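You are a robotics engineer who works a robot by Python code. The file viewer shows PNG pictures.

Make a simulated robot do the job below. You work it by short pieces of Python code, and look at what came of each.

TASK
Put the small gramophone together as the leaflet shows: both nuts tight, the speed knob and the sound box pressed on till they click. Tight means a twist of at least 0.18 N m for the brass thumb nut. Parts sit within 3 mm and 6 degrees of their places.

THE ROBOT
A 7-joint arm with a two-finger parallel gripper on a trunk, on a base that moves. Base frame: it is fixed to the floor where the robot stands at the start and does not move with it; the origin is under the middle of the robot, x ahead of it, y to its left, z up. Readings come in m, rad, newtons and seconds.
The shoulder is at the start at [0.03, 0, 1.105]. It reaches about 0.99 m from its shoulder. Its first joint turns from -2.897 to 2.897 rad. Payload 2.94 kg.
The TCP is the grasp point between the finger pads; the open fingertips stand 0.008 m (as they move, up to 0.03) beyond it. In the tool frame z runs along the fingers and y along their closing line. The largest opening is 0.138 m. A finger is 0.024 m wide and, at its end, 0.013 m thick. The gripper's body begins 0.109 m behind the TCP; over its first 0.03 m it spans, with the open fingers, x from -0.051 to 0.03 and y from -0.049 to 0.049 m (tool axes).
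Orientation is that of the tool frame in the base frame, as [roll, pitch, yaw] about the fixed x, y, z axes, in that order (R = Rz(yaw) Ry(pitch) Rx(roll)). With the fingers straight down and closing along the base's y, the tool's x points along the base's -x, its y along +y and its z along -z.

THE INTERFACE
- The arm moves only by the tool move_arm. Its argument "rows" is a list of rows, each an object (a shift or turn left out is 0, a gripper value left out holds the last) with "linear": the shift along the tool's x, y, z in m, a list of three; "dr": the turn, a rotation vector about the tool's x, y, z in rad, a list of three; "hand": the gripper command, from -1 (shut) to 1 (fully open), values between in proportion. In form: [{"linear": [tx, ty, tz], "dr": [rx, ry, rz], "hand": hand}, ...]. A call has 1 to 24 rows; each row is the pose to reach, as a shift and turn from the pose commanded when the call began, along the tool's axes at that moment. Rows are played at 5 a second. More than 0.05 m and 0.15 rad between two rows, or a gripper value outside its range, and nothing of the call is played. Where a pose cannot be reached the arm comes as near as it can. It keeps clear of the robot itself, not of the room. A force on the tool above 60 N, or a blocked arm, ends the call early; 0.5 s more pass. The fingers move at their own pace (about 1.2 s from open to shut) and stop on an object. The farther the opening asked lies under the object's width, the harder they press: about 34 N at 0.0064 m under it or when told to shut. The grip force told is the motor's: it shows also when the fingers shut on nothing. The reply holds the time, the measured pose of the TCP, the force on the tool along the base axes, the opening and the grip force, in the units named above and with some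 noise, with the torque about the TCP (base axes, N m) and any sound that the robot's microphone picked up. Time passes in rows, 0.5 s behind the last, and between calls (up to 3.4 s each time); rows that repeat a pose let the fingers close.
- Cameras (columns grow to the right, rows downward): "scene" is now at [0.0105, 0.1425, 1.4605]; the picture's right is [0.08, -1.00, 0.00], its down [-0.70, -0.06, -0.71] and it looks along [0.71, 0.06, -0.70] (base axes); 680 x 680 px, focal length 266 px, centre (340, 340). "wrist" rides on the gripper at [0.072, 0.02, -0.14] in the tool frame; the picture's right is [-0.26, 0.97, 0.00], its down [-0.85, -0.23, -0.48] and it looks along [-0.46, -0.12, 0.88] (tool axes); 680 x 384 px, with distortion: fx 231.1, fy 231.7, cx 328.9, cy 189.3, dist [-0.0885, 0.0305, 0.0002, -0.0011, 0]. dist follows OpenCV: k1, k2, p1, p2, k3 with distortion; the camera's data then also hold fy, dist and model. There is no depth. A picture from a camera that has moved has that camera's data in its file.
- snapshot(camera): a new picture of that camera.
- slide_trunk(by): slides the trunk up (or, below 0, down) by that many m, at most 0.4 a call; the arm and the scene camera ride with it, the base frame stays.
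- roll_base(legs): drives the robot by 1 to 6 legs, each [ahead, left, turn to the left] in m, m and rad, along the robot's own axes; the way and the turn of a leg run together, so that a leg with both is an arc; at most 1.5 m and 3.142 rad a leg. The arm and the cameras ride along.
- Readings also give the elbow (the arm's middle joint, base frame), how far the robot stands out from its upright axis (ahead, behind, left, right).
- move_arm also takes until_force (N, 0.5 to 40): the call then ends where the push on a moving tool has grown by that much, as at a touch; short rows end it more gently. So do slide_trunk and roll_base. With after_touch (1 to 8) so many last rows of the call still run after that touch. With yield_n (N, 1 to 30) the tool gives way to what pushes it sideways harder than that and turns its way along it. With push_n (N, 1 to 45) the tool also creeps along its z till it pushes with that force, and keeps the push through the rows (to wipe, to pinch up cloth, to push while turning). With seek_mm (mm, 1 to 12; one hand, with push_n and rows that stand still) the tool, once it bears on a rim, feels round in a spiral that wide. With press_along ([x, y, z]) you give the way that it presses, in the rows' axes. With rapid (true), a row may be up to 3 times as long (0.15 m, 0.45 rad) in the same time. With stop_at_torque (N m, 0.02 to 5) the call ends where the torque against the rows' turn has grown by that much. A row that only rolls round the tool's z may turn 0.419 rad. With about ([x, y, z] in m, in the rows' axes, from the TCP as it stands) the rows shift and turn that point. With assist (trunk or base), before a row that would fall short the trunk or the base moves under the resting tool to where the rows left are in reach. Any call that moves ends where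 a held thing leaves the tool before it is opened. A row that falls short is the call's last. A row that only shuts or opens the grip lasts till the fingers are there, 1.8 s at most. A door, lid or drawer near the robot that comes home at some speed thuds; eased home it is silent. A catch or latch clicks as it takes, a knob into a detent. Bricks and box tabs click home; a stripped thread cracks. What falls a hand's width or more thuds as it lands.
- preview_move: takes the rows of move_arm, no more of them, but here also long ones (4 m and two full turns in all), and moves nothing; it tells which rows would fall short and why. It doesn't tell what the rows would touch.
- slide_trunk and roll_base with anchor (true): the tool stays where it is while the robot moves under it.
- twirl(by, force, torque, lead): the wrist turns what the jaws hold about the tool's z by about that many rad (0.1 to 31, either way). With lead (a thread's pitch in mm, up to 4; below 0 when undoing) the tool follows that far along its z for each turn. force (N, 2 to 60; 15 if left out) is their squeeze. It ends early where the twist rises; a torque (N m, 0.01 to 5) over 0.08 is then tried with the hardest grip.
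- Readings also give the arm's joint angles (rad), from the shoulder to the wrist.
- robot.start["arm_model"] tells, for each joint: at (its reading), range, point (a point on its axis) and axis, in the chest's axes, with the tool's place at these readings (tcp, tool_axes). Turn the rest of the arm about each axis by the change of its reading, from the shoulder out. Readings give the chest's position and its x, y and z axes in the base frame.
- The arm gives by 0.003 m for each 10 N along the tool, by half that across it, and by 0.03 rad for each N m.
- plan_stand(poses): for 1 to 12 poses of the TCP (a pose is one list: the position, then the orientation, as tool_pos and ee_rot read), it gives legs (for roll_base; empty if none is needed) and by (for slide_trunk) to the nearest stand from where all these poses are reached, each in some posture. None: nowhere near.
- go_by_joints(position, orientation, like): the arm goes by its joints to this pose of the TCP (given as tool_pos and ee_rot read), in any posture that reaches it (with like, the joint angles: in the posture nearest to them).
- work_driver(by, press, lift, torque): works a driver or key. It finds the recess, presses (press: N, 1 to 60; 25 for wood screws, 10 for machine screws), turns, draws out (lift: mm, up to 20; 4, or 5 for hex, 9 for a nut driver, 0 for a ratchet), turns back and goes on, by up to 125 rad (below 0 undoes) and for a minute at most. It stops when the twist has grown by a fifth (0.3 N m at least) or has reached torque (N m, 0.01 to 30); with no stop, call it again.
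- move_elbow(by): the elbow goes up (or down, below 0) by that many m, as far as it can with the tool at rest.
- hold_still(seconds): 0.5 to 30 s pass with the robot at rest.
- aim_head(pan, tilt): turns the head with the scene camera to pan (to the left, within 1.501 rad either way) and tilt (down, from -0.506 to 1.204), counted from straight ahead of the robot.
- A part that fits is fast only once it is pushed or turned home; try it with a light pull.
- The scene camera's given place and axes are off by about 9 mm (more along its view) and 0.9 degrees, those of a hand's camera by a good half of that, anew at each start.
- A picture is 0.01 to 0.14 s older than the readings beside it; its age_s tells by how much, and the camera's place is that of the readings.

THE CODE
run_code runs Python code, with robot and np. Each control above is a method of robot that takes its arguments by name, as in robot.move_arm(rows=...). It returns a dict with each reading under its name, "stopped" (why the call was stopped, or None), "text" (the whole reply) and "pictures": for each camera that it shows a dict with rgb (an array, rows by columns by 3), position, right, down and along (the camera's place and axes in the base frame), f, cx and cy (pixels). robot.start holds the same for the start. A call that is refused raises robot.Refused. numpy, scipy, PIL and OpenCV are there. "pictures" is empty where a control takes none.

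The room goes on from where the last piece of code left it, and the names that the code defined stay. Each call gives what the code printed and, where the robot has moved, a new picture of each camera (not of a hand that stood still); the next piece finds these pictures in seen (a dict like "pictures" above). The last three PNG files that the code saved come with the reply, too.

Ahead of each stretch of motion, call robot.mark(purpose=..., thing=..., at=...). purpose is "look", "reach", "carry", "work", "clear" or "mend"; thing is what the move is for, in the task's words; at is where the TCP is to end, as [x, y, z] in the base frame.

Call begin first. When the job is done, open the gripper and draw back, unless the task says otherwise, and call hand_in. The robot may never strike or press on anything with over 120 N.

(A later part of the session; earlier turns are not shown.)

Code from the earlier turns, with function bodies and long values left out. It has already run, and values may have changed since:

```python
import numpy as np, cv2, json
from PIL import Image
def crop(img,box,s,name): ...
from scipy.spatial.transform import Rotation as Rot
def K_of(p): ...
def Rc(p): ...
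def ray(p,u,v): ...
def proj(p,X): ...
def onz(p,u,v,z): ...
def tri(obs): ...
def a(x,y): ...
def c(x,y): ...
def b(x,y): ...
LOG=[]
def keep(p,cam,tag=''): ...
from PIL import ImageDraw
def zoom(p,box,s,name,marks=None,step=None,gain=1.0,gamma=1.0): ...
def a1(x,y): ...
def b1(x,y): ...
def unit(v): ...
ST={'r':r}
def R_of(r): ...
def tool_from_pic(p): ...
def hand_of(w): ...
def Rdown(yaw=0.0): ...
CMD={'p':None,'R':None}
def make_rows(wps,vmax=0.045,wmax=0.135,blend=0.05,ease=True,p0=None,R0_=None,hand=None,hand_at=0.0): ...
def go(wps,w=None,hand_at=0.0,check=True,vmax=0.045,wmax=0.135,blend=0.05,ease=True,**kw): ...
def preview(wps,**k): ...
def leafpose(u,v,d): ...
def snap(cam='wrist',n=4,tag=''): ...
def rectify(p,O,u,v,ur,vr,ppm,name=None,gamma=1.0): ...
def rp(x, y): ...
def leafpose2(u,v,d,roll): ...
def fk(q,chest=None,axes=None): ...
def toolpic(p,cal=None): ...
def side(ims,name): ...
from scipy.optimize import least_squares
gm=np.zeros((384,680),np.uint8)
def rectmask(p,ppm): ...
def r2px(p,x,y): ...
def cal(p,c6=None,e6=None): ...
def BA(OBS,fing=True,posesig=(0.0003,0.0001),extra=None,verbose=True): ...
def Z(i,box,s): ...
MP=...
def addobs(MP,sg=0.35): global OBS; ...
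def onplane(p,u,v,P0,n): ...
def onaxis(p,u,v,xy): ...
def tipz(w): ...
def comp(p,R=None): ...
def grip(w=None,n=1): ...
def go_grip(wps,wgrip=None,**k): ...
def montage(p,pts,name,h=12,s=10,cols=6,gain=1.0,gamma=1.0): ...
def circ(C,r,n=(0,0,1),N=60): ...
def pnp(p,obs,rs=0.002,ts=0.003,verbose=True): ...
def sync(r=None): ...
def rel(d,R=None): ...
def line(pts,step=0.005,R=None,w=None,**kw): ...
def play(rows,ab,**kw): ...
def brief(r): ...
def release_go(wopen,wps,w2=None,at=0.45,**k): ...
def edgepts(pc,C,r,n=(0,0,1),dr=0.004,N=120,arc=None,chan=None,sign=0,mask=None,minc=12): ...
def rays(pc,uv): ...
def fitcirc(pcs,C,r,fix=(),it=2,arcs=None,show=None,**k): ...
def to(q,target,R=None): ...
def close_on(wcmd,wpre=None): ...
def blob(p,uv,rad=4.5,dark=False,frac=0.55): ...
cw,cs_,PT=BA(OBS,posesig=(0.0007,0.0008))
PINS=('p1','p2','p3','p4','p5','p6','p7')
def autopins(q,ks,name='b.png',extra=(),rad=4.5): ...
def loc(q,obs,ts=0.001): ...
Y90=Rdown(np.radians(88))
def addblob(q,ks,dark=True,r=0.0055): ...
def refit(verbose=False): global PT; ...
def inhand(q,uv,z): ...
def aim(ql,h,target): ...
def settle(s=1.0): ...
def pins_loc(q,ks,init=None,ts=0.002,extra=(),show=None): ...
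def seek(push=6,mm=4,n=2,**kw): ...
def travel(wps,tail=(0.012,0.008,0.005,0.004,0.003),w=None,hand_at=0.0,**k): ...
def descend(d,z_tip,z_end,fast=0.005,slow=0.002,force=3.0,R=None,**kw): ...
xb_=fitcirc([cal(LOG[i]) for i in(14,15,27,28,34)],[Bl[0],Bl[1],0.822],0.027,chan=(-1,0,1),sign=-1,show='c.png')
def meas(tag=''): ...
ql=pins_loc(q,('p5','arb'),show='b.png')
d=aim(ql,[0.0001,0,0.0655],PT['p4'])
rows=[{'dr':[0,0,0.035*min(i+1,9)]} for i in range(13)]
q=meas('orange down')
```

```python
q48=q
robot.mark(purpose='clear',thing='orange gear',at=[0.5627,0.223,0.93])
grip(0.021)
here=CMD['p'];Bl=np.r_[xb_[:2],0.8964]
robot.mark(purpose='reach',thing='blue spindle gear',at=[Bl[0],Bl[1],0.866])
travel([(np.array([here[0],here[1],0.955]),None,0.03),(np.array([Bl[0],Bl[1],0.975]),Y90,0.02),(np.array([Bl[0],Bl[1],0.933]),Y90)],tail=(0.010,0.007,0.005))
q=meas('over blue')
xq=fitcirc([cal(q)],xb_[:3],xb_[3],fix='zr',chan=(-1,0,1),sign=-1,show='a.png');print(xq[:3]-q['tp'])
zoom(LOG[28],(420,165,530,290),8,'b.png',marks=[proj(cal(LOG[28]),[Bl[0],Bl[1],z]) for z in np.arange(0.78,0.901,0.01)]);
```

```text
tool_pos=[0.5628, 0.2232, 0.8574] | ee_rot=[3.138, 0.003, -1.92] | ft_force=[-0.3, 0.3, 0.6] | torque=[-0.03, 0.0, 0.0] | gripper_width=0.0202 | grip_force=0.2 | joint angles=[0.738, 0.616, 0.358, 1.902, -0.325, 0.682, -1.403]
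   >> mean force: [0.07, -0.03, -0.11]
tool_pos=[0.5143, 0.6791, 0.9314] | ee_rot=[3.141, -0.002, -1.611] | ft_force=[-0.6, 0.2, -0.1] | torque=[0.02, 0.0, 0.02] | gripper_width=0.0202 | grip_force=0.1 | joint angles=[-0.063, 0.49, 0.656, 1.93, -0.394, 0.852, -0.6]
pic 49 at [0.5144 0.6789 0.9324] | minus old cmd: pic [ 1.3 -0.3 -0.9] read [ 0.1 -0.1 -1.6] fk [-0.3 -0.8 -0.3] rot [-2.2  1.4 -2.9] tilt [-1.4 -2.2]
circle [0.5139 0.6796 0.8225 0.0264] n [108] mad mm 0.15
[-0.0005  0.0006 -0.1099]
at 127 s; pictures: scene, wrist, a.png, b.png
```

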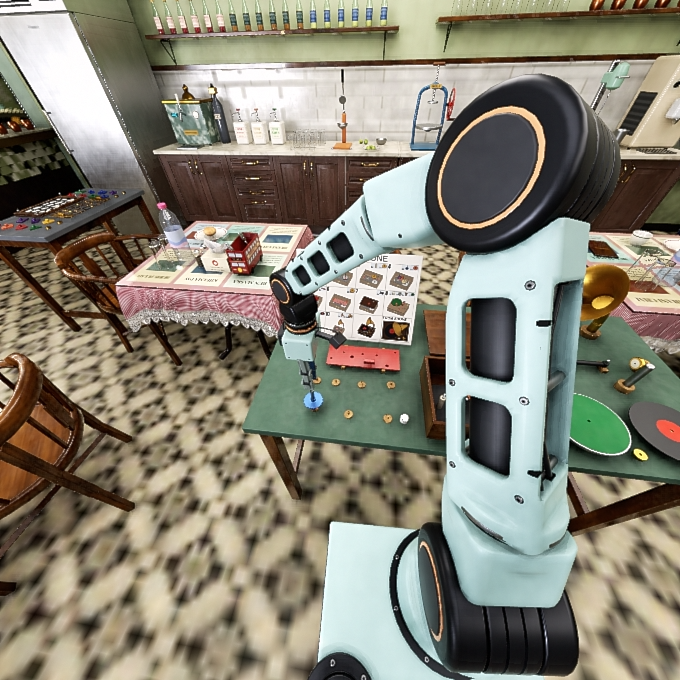

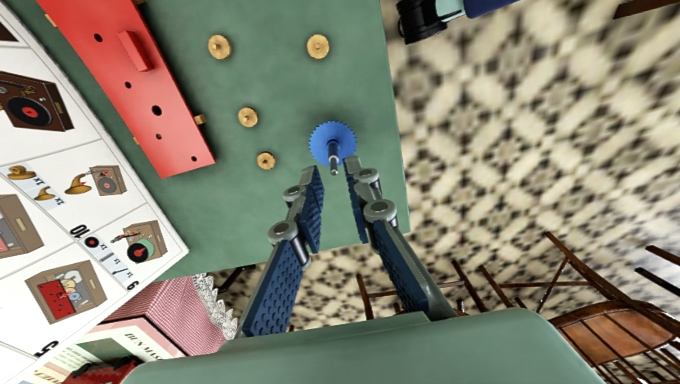

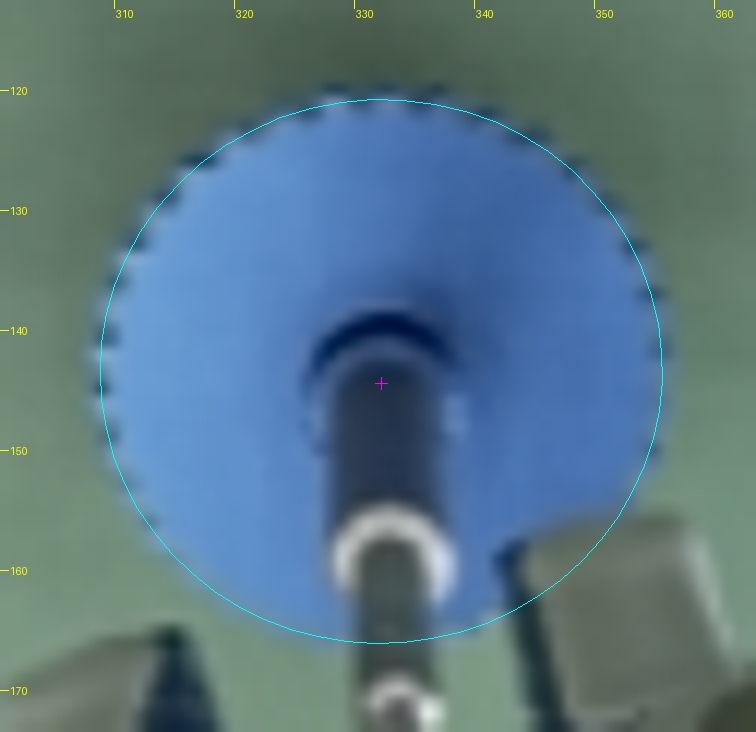

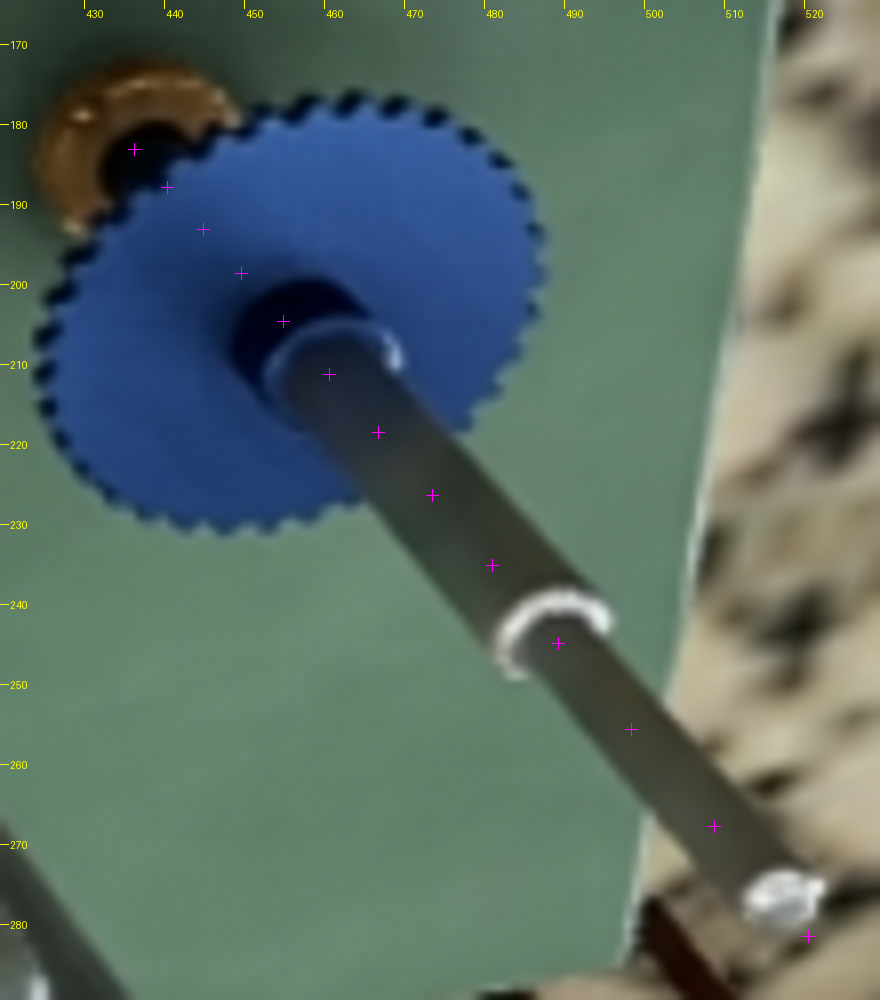

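```python
go([to(q,[xq[0],xq[1],0.868],Y90)],vmax=0.025)
close_on(0.0062,0.0135)
q=meas('blue gripped');qBl=q
assert 0.008<ST['r']['gripper_width']<0.012
xq=fitcirc([cal(q)],xb_[:3],0.0264,fix='zr',chan=(-1,0,1),sign=-1,arcs=[[(165,375)]]); hD=q['tR'].T@(xq[:3]-q['tp']); print(hD)
p3=PT['p3']; here=CMD['p']
robot.mark(purpose='carry',thing='blue spindle gear',at=[p3[0],p3[1],0.876])
travel([(np.array([here[0],here[1],0.98]),None,0.04),(np.array([p3[0],p3[1],0.985]),Y90,0.025),(np.array([p3[0],p3[1],0.926]),Y90)],tail=(0.012,0.008,0.005,0.004))
q=meas('blue hover')
mg=montage(q,{k:PT[k] for k in PINS+('arb',)},'b.png',gamma=0.8,cols=4)
tpc=cal(toolpic(q))
zoom(q,(280,110,390,220),9,'c.png',gamma=0.8,marks=[proj(tpc,circ(hD,0.0264)),proj(tpc,[hD[0],hD[1],hD[2]-0.0745]),proj(tpc,circ([hD[0],hD[1],hD[2]-0.047],0.005))]);
```

```text
tool_pos=[0.5132, 0.6797, 0.8673] | ee_rot=[3.141, -0.002, -1.609] | ft_force=[0.1, 0.2, 0.0] | torque=[0.01, -0.03, 0.0] | gripper_width=0.0202 | grip_force=0.1 | joint angles=[-0.138, 0.609, 0.569, 1.965, -0.496, 0.709, -0.518]
tool_pos=[0.5133, 0.6797, 0.8671] | ee_rot=[-3.14, -0.002, -1.605] | ft_force=[-0.3, -0.1, 0.0] | torque=[-0.01, 0.03, 0.01] | gripper_width=0.01 | grip_force=20.4 | joint angles=[-0.136, 0.609, 0.569, 1.965, -0.497, 0.709, -0.524]
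   >> mean force: [0.2, -0.14, -0.1]
pic 50 at [0.5139 0.6792 0.8673] | minus old cmd: pic [ 1.3 -1.1 -1.4] read [-0.6  0.1 -0.9] fk [-0.6 -0.8 -0.9] rot [-1.7 -0.4  3.3] tilt [ 0.4 -1.7]
circle [0.5143 0.6799 0.8225 0.0264] n [69] mad mm 0.3
[-0.0008 -0.0003  0.0448]
tool_pos=[0.547, 0.2576, 0.9268] | ee_rot=[-3.14, -0.002, -1.605] | ft_force=[1.1, 0.1, -1.3] | torque=[0.0, 0.04, 0.03] | gripper_width=0.01 | grip_force=19.7 | joint angles=[0.777, 0.426, 0.456, 1.972, -0.26, 0.798, -1.709]
pic 51 at [0.5476 0.2573 0.9267] | minus old cmd: pic [ 1.2 -0.5  1.3] read [-0.8  0.4  0.8] fk [-1.   0.6  1.2] rot [-3.8  0.   3.4] tilt [-0.  -3.8]
at 134 s; pictures: scene, wrist, b.png, c.png
```

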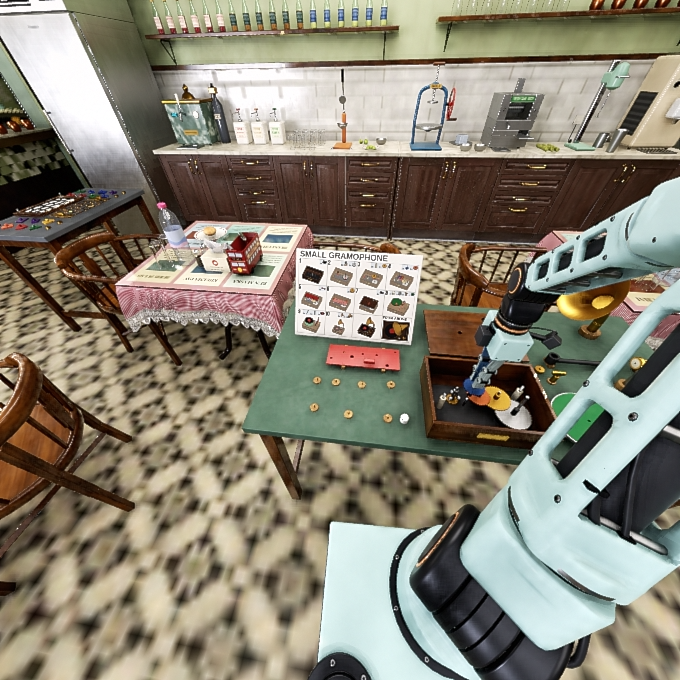

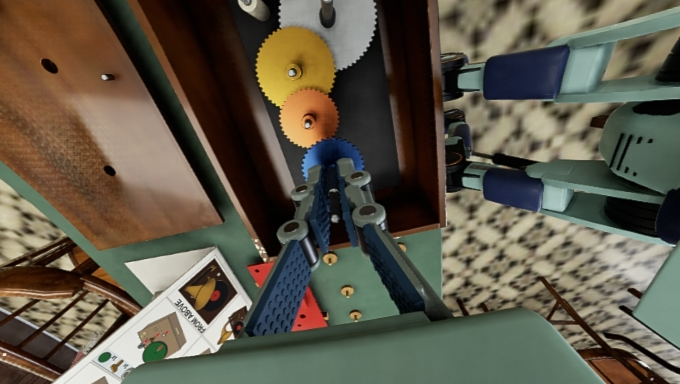

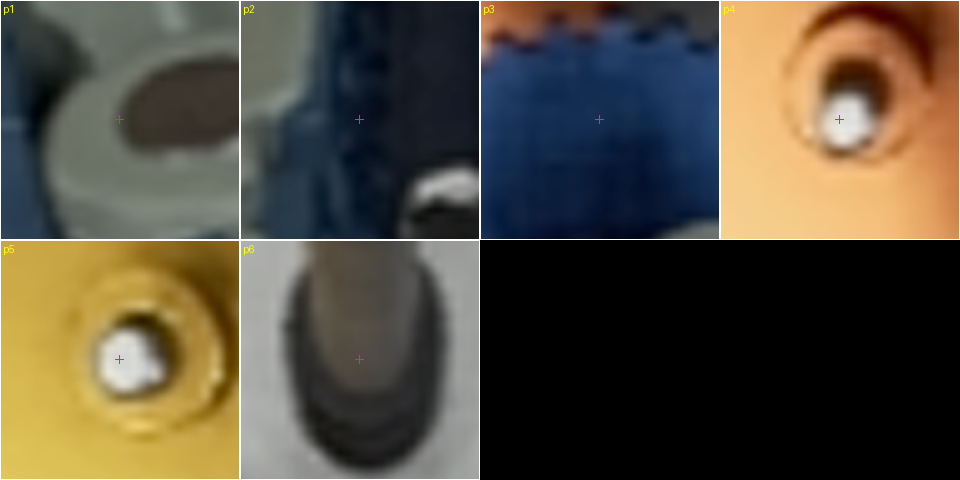

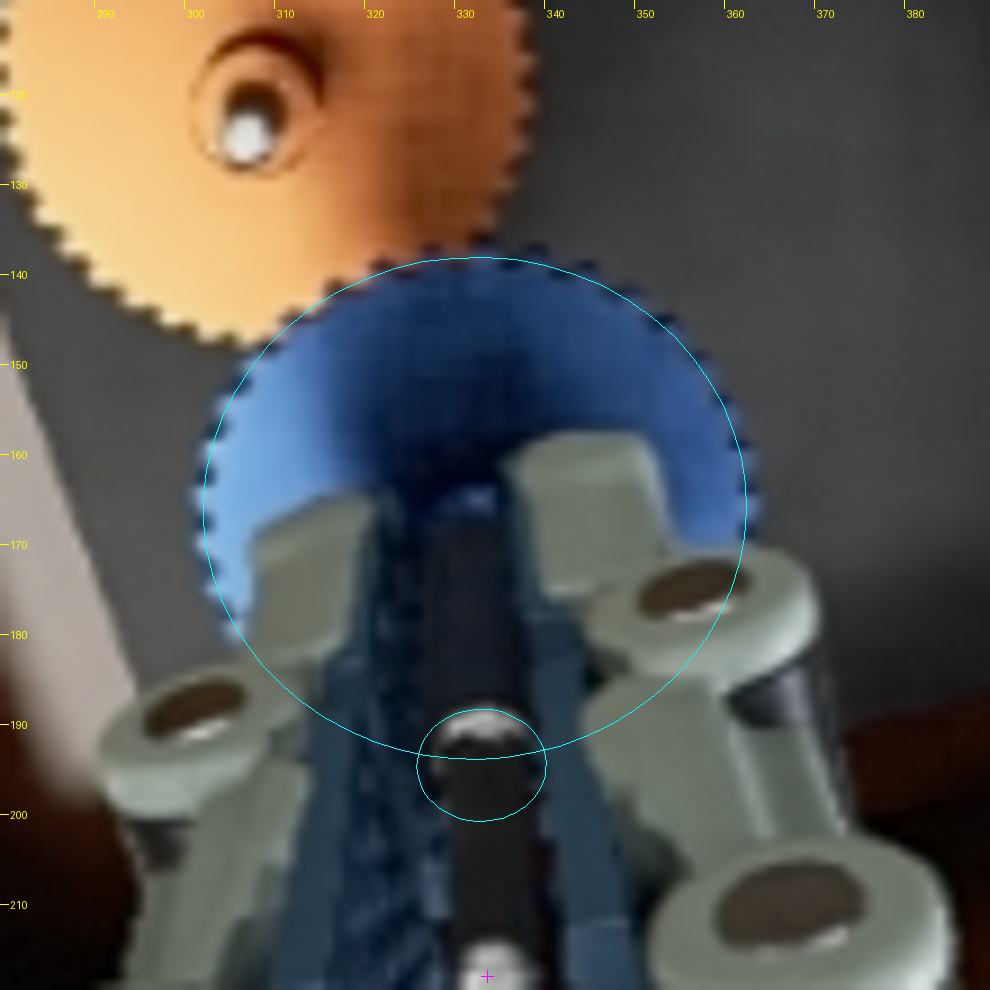

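```python
ob={'p4':(845,121),'p5':(126,361)}
for k,v in ob.items(): MP[k].append(mg(k,*v))
ql=loc(q,[(PT[k],*MP[k][-1][1:]) for k in ob],ts=0.001)
d=aim(ql,[-0.0006,-0.0001,0.0833],PT['p3'])
CMD['p']=ql['tp'].copy()
descend(d,0.9112,0.872,fast=0.003,force=4)
q=meas('blue down')
zoom(q,(250,70,430,250),5.5,'a.png',gamma=0.8);
```

```text
pnp tool [0.5481 0.2571 0.9267] tilt [ 0.  -3.8] vs reported [ 0.45 -0.27  0.01] rms px 0.02
part at [0.5482 0.2573 0.8434] shift mm [-0.44 -0.11]
tool_pos=[0.5468, 0.2593, 0.8736] | ee_rot=[-3.14, -0.002, -1.605] | ft_force=[-1.4, 0.1, 2.5] | torque=[0.01, 0.0, 0.01] | gripper_width=0.01 | grip_force=19.4 | joint angles=[0.73, 0.529, 0.403, 2.005, -0.328, 0.67, -1.651]
pic 52 at [0.5471 0.2579 0.873 ] | minus old cmd: pic [0.5 0.3 2. ] read [-0.9  2.3  1.6] fk [-2.3  1.9  1.1] rot [-1.4  1.6  1. ] tilt [-1.6 -2.5]
at 138 s; pictures: scene, wrist, a.png
```

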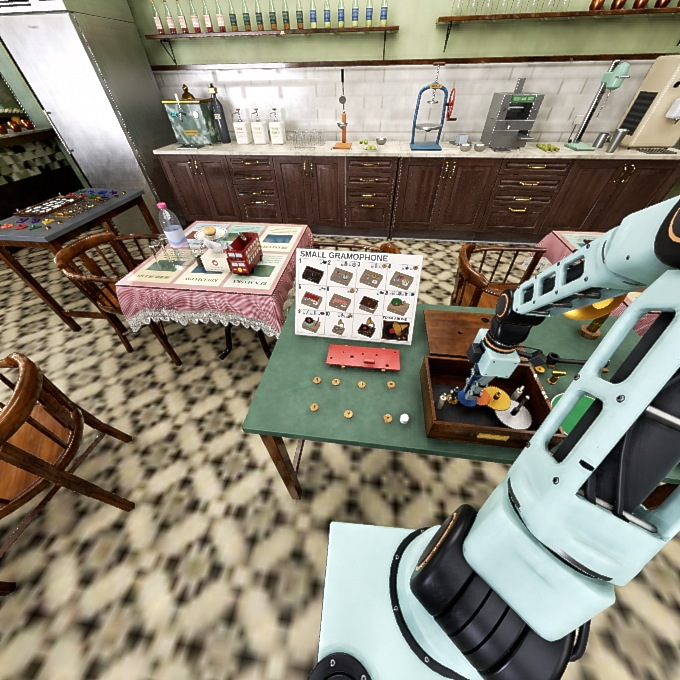

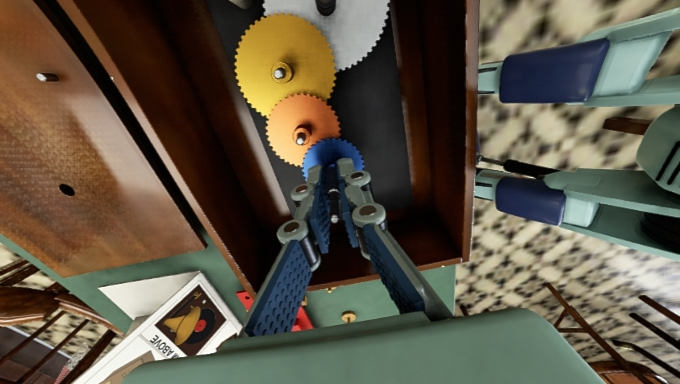

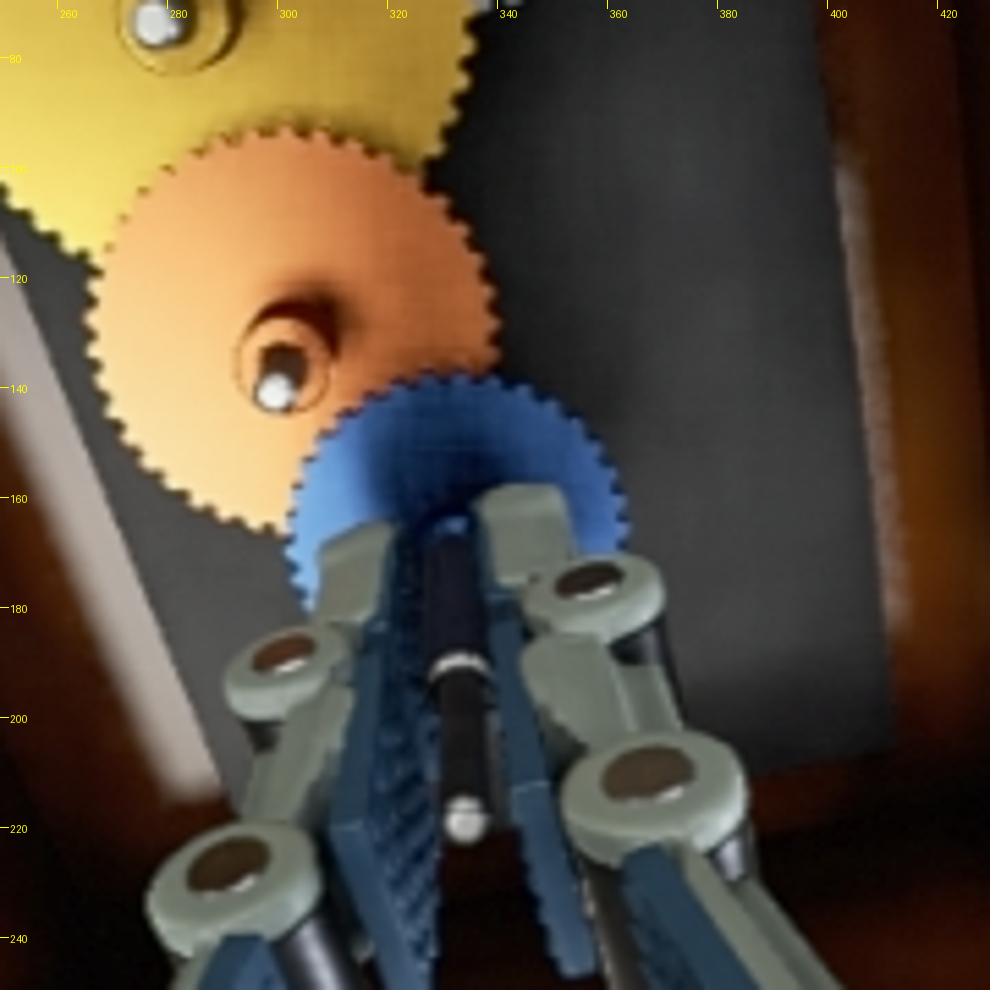

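```python
q52=q
def around(p,X,h,s,marks=None,**k):
    u,v=proj(cal(p),X)[0]; 
    im=zoom(p,(u-h,v-h,u+h,v+h),s,None,marks=marks,**k); return im,(max(0,int(round(u-h))),max(0,int(round(v-h))))
def multi(ids,X,h,s,name,marks3=None,cols=3,**k):
    ims=[];org=[];W=int(2*h*s)
    for i in ids:
        mk=None if marks3 is None else [proj(cal(LOG[i]),m) for m in marks3]
        im,o=around(LOG[i],X,h,s,mk,**k); ImageDraw.Draw(im).text((W-40,W-14),f'#{i}',fill=(255,255,0)); ims.append(im);org.append(o)
    out=Image.new('RGB',(W*min(cols,len(ids)),W*((len(ids)-1)//cols+1)))
    for j,im in enumerate(ims): out.paste(im,((j%cols)*W,(j//cols)*W))
    out.save(name)
    def f(x,y):
        j=int(y//W)*cols+int(x//W); return (ids[j],org[j][0]+(x%W)/s-.5,org[j][1]+(y%W)/s-.5)
    return f
def T(obs): 
    X,e=tri([(cal(LOG[i]),u,v) for i,u,v in obs]); return X,np.round(np.array(e)*1e3,1)
mf=multi([21,23,27,28,39,49],[0.6835,0.522,0.803],36,8,'a.png')
```

```text
at 138 s; pictures: a.png
```

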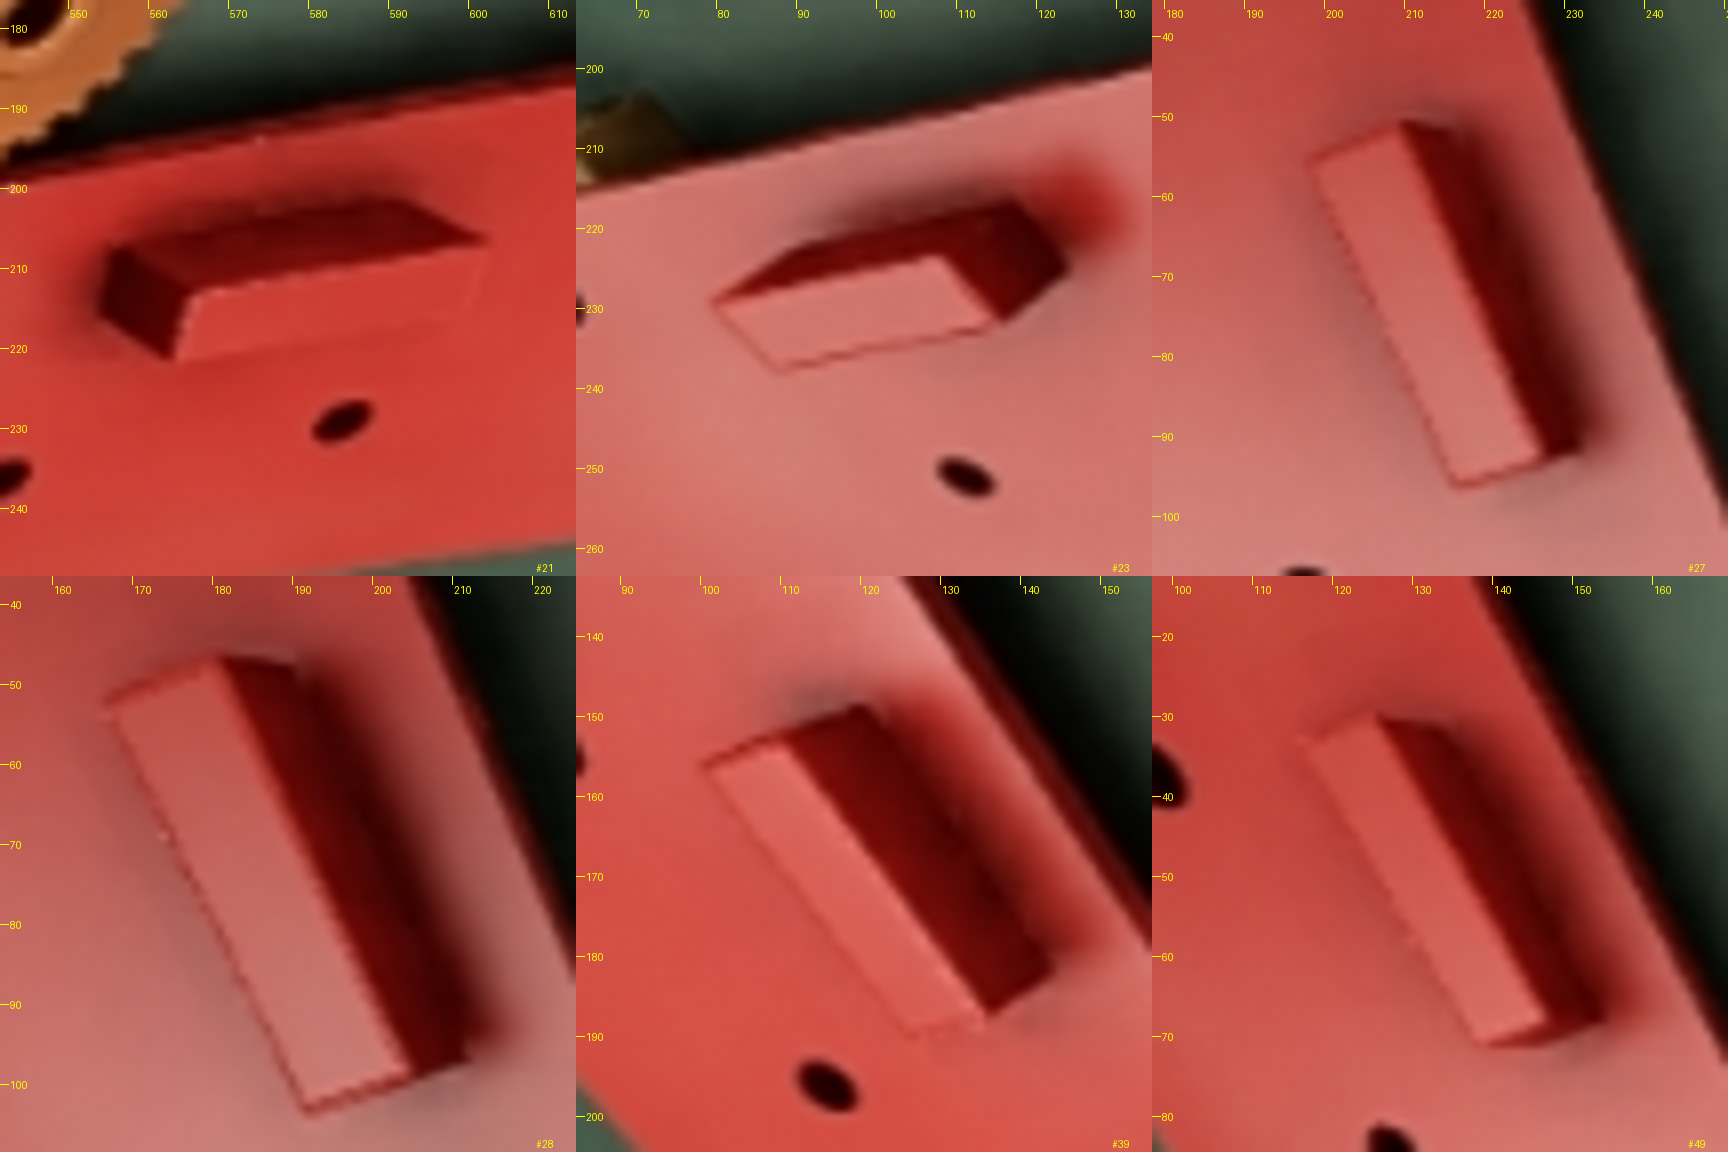

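```python
rib={'nr':[mf(190,291),mf(710,301),mf(1396,121),mf(217,656),mf(783,740),mf(1374,714)],
'nl':[mf(491,242),mf(938,253),mf(1542,459),mf(413,1075),mf(987,1018),mf(1548,1023)],
'fl':[mf(1000,324),mf(1456,490),mf(306,1115),mf(913,1038),mf(1482,1048)],
'fr':[mf(174,363),mf(778,374),mf(1304,160),mf(101,702),mf(700,767),mf(1295,738)]}
RB={k:T(v)[0] for k,v in rib.items()}
for k,v in rib.items(): print(k,*T(v))
ribC=np.mean(list(RB.values()),0);print(ribC, np.degrees(np.arctan2(*(RB['nl']+RB['fl']-RB['nr']-RB['fr'])[[0,1]])))
def rigid2(A,B):
    A=np.array(A)[:,:2];B=np.array(B)[:,:2];a_=A-A.mean(0);b_=B-B.mean(0)
    th=np.arctan2((a_[:,0]*b_[:,1]-a_[:,1]*b_[:,0]).sum(),(a_*b_).sum());R=np.array([[np.cos(th),-np.sin(th)],[np.sin(th),np.cos(th)]])
    t=B.mean(0)-R@A.mean(0); return th,R,t,np.round((A@R.T+t-B)*1e3,2)
HS=('1','3','4','5','6','7')
th,R2,t2,res=rigid2([PT['red h'+k] for k in HS],[PT['p'+k] for k in HS]);print(np.degrees(th),t2,res); print('rib goes to',R2@ribC[:2]+t2)
print('plate yaw',np.degrees(np.arctan2(*(PT['red h1']-PT['red h7'])[[0,1]])))
```

```text
nr [0.6781 0.5064 0.8062] [1.1 0.6 0.6 0.5 0.4 0.4]
nl [0.6794 0.5418 0.8066] [1.  0.8 0.6 0.5 0.3 0.8]
fl [0.6905 0.5416 0.8068] [0.4 0.4 0.6 0.4 0.7]
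fr [0.6895 0.5061 0.8066] [0.8 0.4 0.5 0.4 0.3 0.3]
[0.6844 0.5239 0.8066] 1.8068967564405762
0.09414231628900355 [-0.1568 -0.3253] [[ 0.12 -0.3 ]
 [-0.22 -0.03]
 [-0.06  0.08]
 [ 0.05  0.04]
 [-0.    0.35]
 [ 0.12 -0.13]]
rib goes to [0.5268 0.1997]
plate yaw -10.435305855007284
at 138 s; pictures: none, as the robot has not moved
```

```python
robot.mark(purpose='clear',thing='blue spindle gear',at=[0.5475,0.2575,0.95])
grip(0.023)
here=CMD['p'];Yp=Rdown(np.radians(88.2)); gp=ribC+[0.0001,0.004,0]
robot.mark(purpose='reach',thing='red plate',at=[gp[0],gp[1],0.827])
travel([(np.array([here[0],here[1],0.975]),None,0.025),(np.array([gp[0],gp[1],0.945]),Yp,0.04),(np.array([gp[0],gp[1],0.855]),Yp)],tail=(0.012,0.008,0.005))
q=meas('over rib')
mg=montage(q,{k:PT[k] for k in ['red h'+k for k in HS]},'b.png')
zoom(q,(280,110,390,220),9,'a.png',marks=[proj(cal(q),[RB[k] for k in('nr','nl','fl','fr','nr')])]);
```

```text
tool_pos=[0.5473, 0.2586, 0.8724] | ee_rot=[-3.138, -0.002, -1.605] | ft_force=[0.9, 0.1, -0.5] | torque=[0.0, -0.01, -0.01] | gripper_width=0.0231 | grip_force=0.2 | joint angles=[0.73, 0.531, 0.403, 2.005, -0.328, 0.667, -1.649]
   >> mean force: [-0.04, -0.01, 0.89]
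tool_pos=[0.6837, 0.5272, 0.8538] | ee_rot=[-3.14, -0.002, -1.605] | ft_force=[0.0, 0.3, -0.9] | torque=[-0.02, 0.02, 0.02] | gripper_width=0.0231 | grip_force=0.0 | joint angles=[0.126, 0.817, 0.45, 1.562, -0.435, 0.864, -1.049]
pic 53 at [0.6845 0.5272 0.8544] | minus old cmd: pic [ 1.1 -1.3 -1.3] read [-0.8 -0.7 -1.2] fk [-0.4 -1.4 -0.1] rot [-3.7  0.4 -1.1] tilt [-0.4 -3.7]
at 142 s; pictures: scene, wrist, b.png, a.png
```

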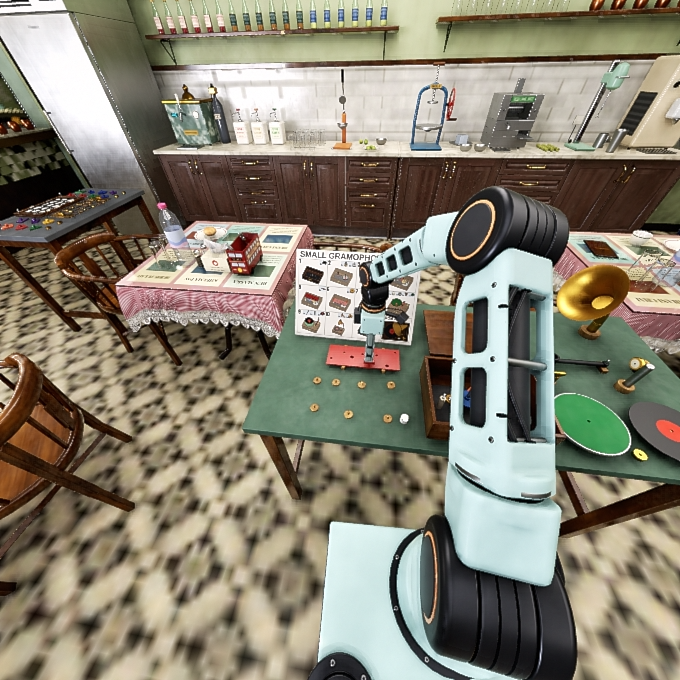

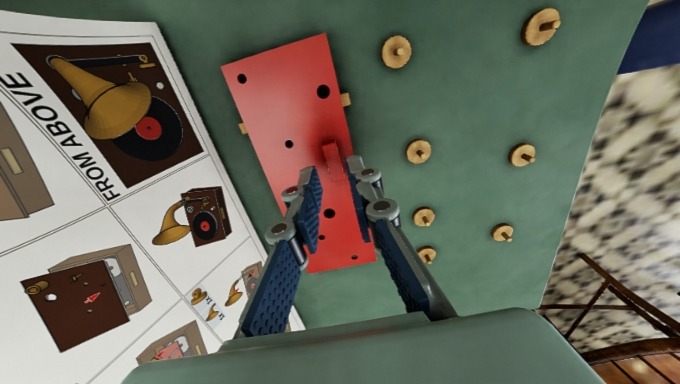

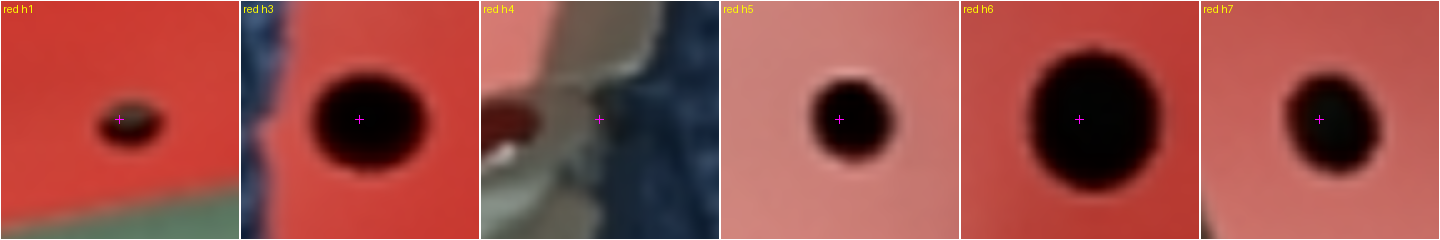

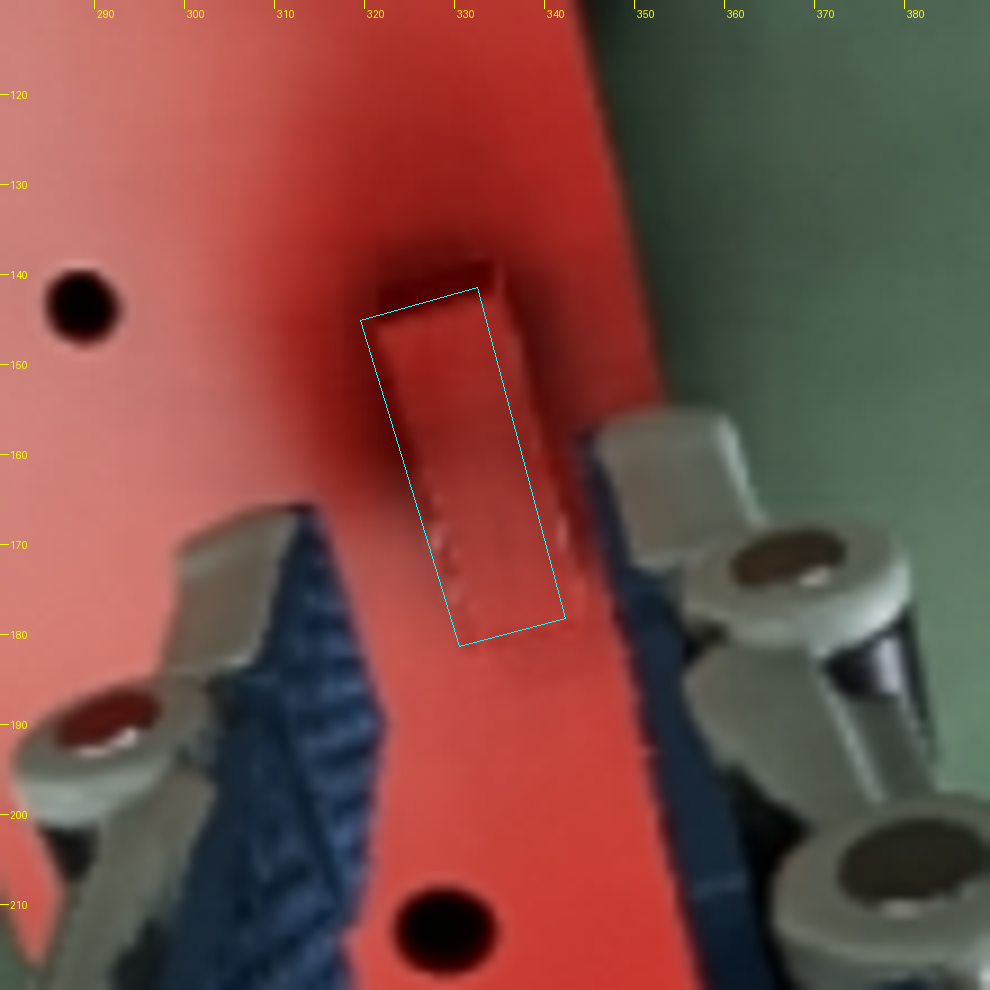

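```python
ob={'red h1':(130,125),'red h3':(369,121),'red h5':(852,120),'red h6':(1094,120),'red h7':(1333,123)}
for k,v in ob.items(): MP[k].append(mg(k,*v))
ql=loc(q,[(PT[k],*MP[k][-1][1:]) for k in ob],ts=0.0015)
CMD['p']=ql['tp'].copy(); CMD['R']=Rot.from_rotvec([-0.0015,0,0]).as_matrix()@CMD['R']
go([(np.array([gp[0]-0.0003,gp[1],0.8272]),Yp)],vmax=0.012)
close_on(0.005,0.016)
q=meas('plate gripped');qP=q
mg=montage(q,{k:PT[k] for k in ['red h'+k for k in HS]},'b.png')
```

```text
pnp tool [0.6855 0.5268 0.8542] tilt [-0.4 -3.9] vs reported [ 1.07 -0.44 -0.29] rms px 0.15
tool_pos=[0.684, 0.5284, 0.8278] | ee_rot=[-3.138, -0.002, -1.605] | ft_force=[-0.6, 0.0, -0.1] | torque=[0.0, -0.01, 0.0] | gripper_width=0.0231 | grip_force=0.0 | joint angles=[0.11, 0.86, 0.429, 1.567, -0.452, 0.813, -1.031]
tool_pos=[0.6839, 0.5284, 0.8277] | ee_rot=[-3.138, -0.002, -1.605] | ft_force=[0.7, -0.5, -0.8] | torque=[0.02, -0.02, 0.03] | gripper_width=0.0121 | grip_force=24.5 | joint angles=[0.11, 0.86, 0.429, 1.567, -0.452, 0.813, -1.031]
   >> mean force: [-0.16, -0.06, -0.28]
pic 54 at [0.6841 0.528  0.8276] | minus old cmd: pic [ 0.6 -0.5  0.2] read [-0.3  0.5  0.5] fk [-0.8  0.3  1.2] rot [-2.7 -0.4 -2.2] tilt [ 0.4 -2.7]
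at 145 s; pictures: scene, wrist, b.png
```

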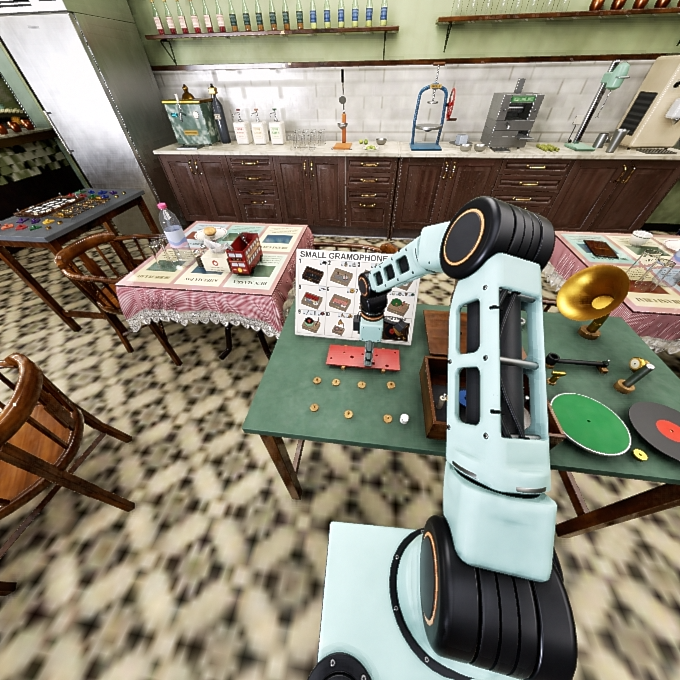

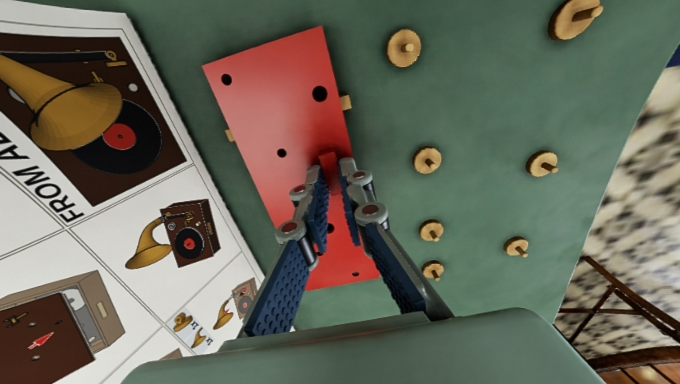

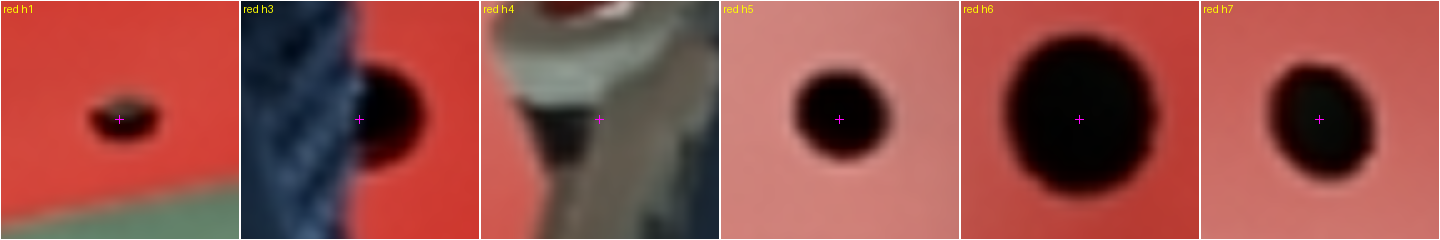

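```python
HP={'red h1':(124,119),'red h5':(841,114),'red h6':(1081,114),'red h7':(1322,122)}
HUV={k:mg(k,*v)[1:] for k,v in HP.items()}
def fit_held(q,model,uv,R0_,t0,rs=0.02,ts=0.005):
    """pose of a held part in the tool frame from pixels of its points"""
    tpc=cal(toolpic(q));ks=list(uv);M=np.array([model[k] for k in ks]);U=np.array([uv[k] for k in ks])
    def f(e): return np.r_[((proj(tpc,M@(Rot.from_rotvec(e[:3]).as_matrix()@R0_).T+t0+e[3:])-U)/0.3).ravel(),e[:3]/rs,e[3:]/ts]
    s=least_squares(f,np.zeros(6),x_scale=1e-3);e=s.x; print('held: d rot mrad',np.round(e[:3]*1e3,1),'d pos mm',np.round(e[3:]*1e3,2),'rms',np.round(0.3*np.sqrt(np.mean(s.fun[:-6]**2)),2))
    return Rot.from_rotvec(e[:3]).as_matrix()@R0_,t0+e[3:]
PM={k:np.r_[PT[k][:2],0.795]-np.r_[gp[:2],0.795] for k in ['red h'+k for k in HS]}
Rh,thd=fit_held(qP,PM,HUV,qP['tR'].T,qP['tR'].T@(np.r_[gp[:2],0.795]-qP['tp']),rs=np.array([.001,.001,.02]),ts=np.array([.003,.003,.0007]))
th,R2,t2,res=rigid2([PT['red h'+k] for k in HS],[PT['p'+k] for k in HS]); tg=R2@gp[:2]+t2; print(tg,th)
here=CMD['p']
robot.mark(purpose='carry',thing='red plate',at=[tg[0],tg[1],0.876])
Yq=Rdown(np.radians(88.2)+th)
travel([(np.array([here[0]-0.005,here[1],0.975]),None,0.04),(np.array([tg[0],tg[1],0.99]),Yq,0.02),(np.array([tg[0],tg[1],0.952]),Yq)],tail=(0.008,0.006,0.004,0.003),vmax=0.04)
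q=meas('plate hover')
tpc=cal(toolpic(q))
for k in HUV: print(k,HUV[k])
side([zoom(q,(u-12,v-12,u+12,v+12),15,None,marks=[np.array([u,v])],step=5) for u,v in HUV.values()],'a.png')
```

```text
held: d rot mrad [-0.  -0.2 -3. ] d pos mm [ 0.18  0.26 -0.04] rms 0.18
[0.5268 0.2037] 0.0016430933846970015
tool_pos=[0.5262, 0.205, 0.9494] | ee_rot=[-3.137, 0.001, -1.601] | ft_force=[0.7, -0.1, -2.7] | torque=[-0.01, 0.05, -0.05] | gripper_width=0.0121 | grip_force=24.5 | joint angles=[0.909, 0.391, 0.457, 1.944, -0.222, 0.853, -1.873]
pic 55 at [0.5266 0.2041 0.9506] | minus old cmd: pic [-0.   0.3 -1.3] read [-0.6  1.3 -2.6] fk [-0.3  0.1 -2.3] rot [-0.3 -3.8 -0.8] tilt [ 3.8 -0.3]
red h1 (np.float64(355.102679582249), np.float64(273.54399585608934))
red h5 (np.float64(281.27219767138195), np.float64(152.58092906181525))
red h6 (np.float64(319.4118695473928), np.float64(93.31931301347961))
red h7 (np.float64(226.1573755936924), np.float64(79.19732588826702))
at 149 s; pictures: scene, wrist, a.png
```

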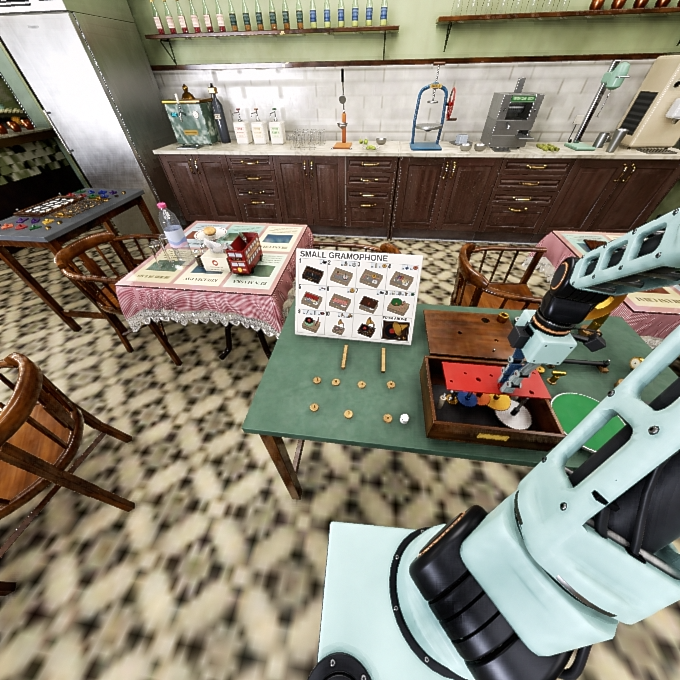

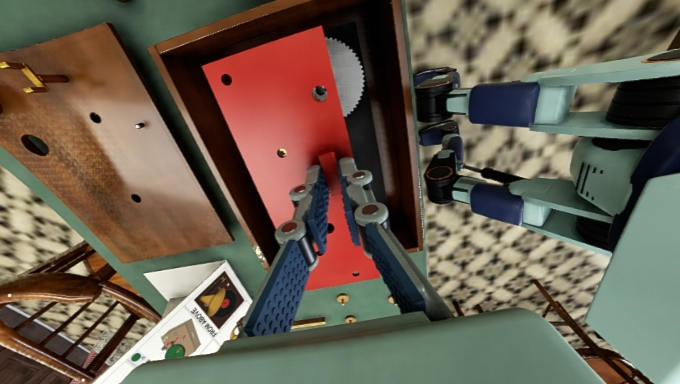

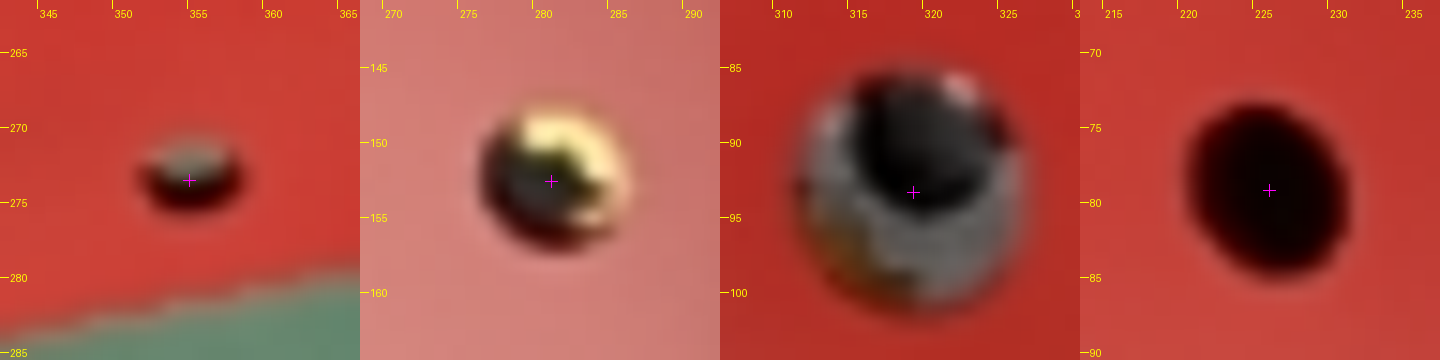

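```python
q55=q
L0={'lid sp':T([(55,136,198),(44,135,190),(36,193,241),(18,327,295),(29,70,121)]),'lid arb':T([(55,95,118),(44,89,98),(36,165,174),(40,116,137)]),'lid cup':T([(55,35,145),(44,18,129),(36,110,197),(40,53,165)]),'lid pin':T([(55,138,126),(44,138,106),(36,207,183),(40,160,146)])}
for k,v in L0.items(): print(k,v); PT[k]=v[0]
ids=[18,29,31,36,37,40,41,44,45,46,48,51,52,55]
for k in('lid sp','lid arb'):
    MP[k]=[]
    for i in ids:
        p=LOG[i];pc=cal(p);uv=proj(pc,PT[k])[0]
        if not(8<uv[0]<672 and 8<uv[1]<305): continue
        if gm[int(uv[1]),int(uv[0])] and i in (18,): pass
        dd=(PT[k]-pc['position'])@pc['along'];u,v=blob(p,uv,rad=0.0085*231/dd,dark=True,frac=0.6)
        MP[k].append((i,u,v))
ims=[]
for k in('lid sp','lid arb'):
    row=[zoom(LOG[i],(u-12,v-12,u+12,v+12),6,None,marks=[np.array([u,v])],step=1000,gamma=0.7) for i,u,v in MP[k]]; print(k,[o[0] for o in MP[k]])
    side(row,'a.png' if k=='lid sp' else 'b.png')
mm={}
for i in(41,45,46,52): mm[i]=montage(LOG[i],{k:PT[k] for k in('p2','p4','p5','p7','arb')},f'm{i}.png',s=8)
o=Image.new('RGB',(960,192*4))
for j,i in enumerate((41,45,46,52)): o.paste(Image.open(f'm{i}.png'),(0,192*j))
o.save('c.png'); 
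for n in 'ab': Image.open(n+'.png').save(n+'.png')
```

```text
lid sp (array([0.8368, 0.206 , 0.8075]), array([0.4, 0.6, 0.1, 0.8, 1. ]))
lid arb (array([0.807 , 0.0915, 0.8075]), array([0.5, 0.4, 0.1, 0.2]))
lid cup (array([0.9075, 0.0969, 0.8107]), array([0.4, 0.4, 0.1, 0.2]))
lid pin (array([0.7485, 0.1173, 0.8206]), array([0.3, 0.6, 0.4, 0.9]))
lid sp [18, 29, 31, 36, 37, 40, 41, 44, 45, 46, 48, 51, 52, 55]
lid arb [18, 36, 37, 40, 41, 44, 45, 46, 48, 51, 55]
at 149 s; pictures: m52.png, c.png, b.png
```

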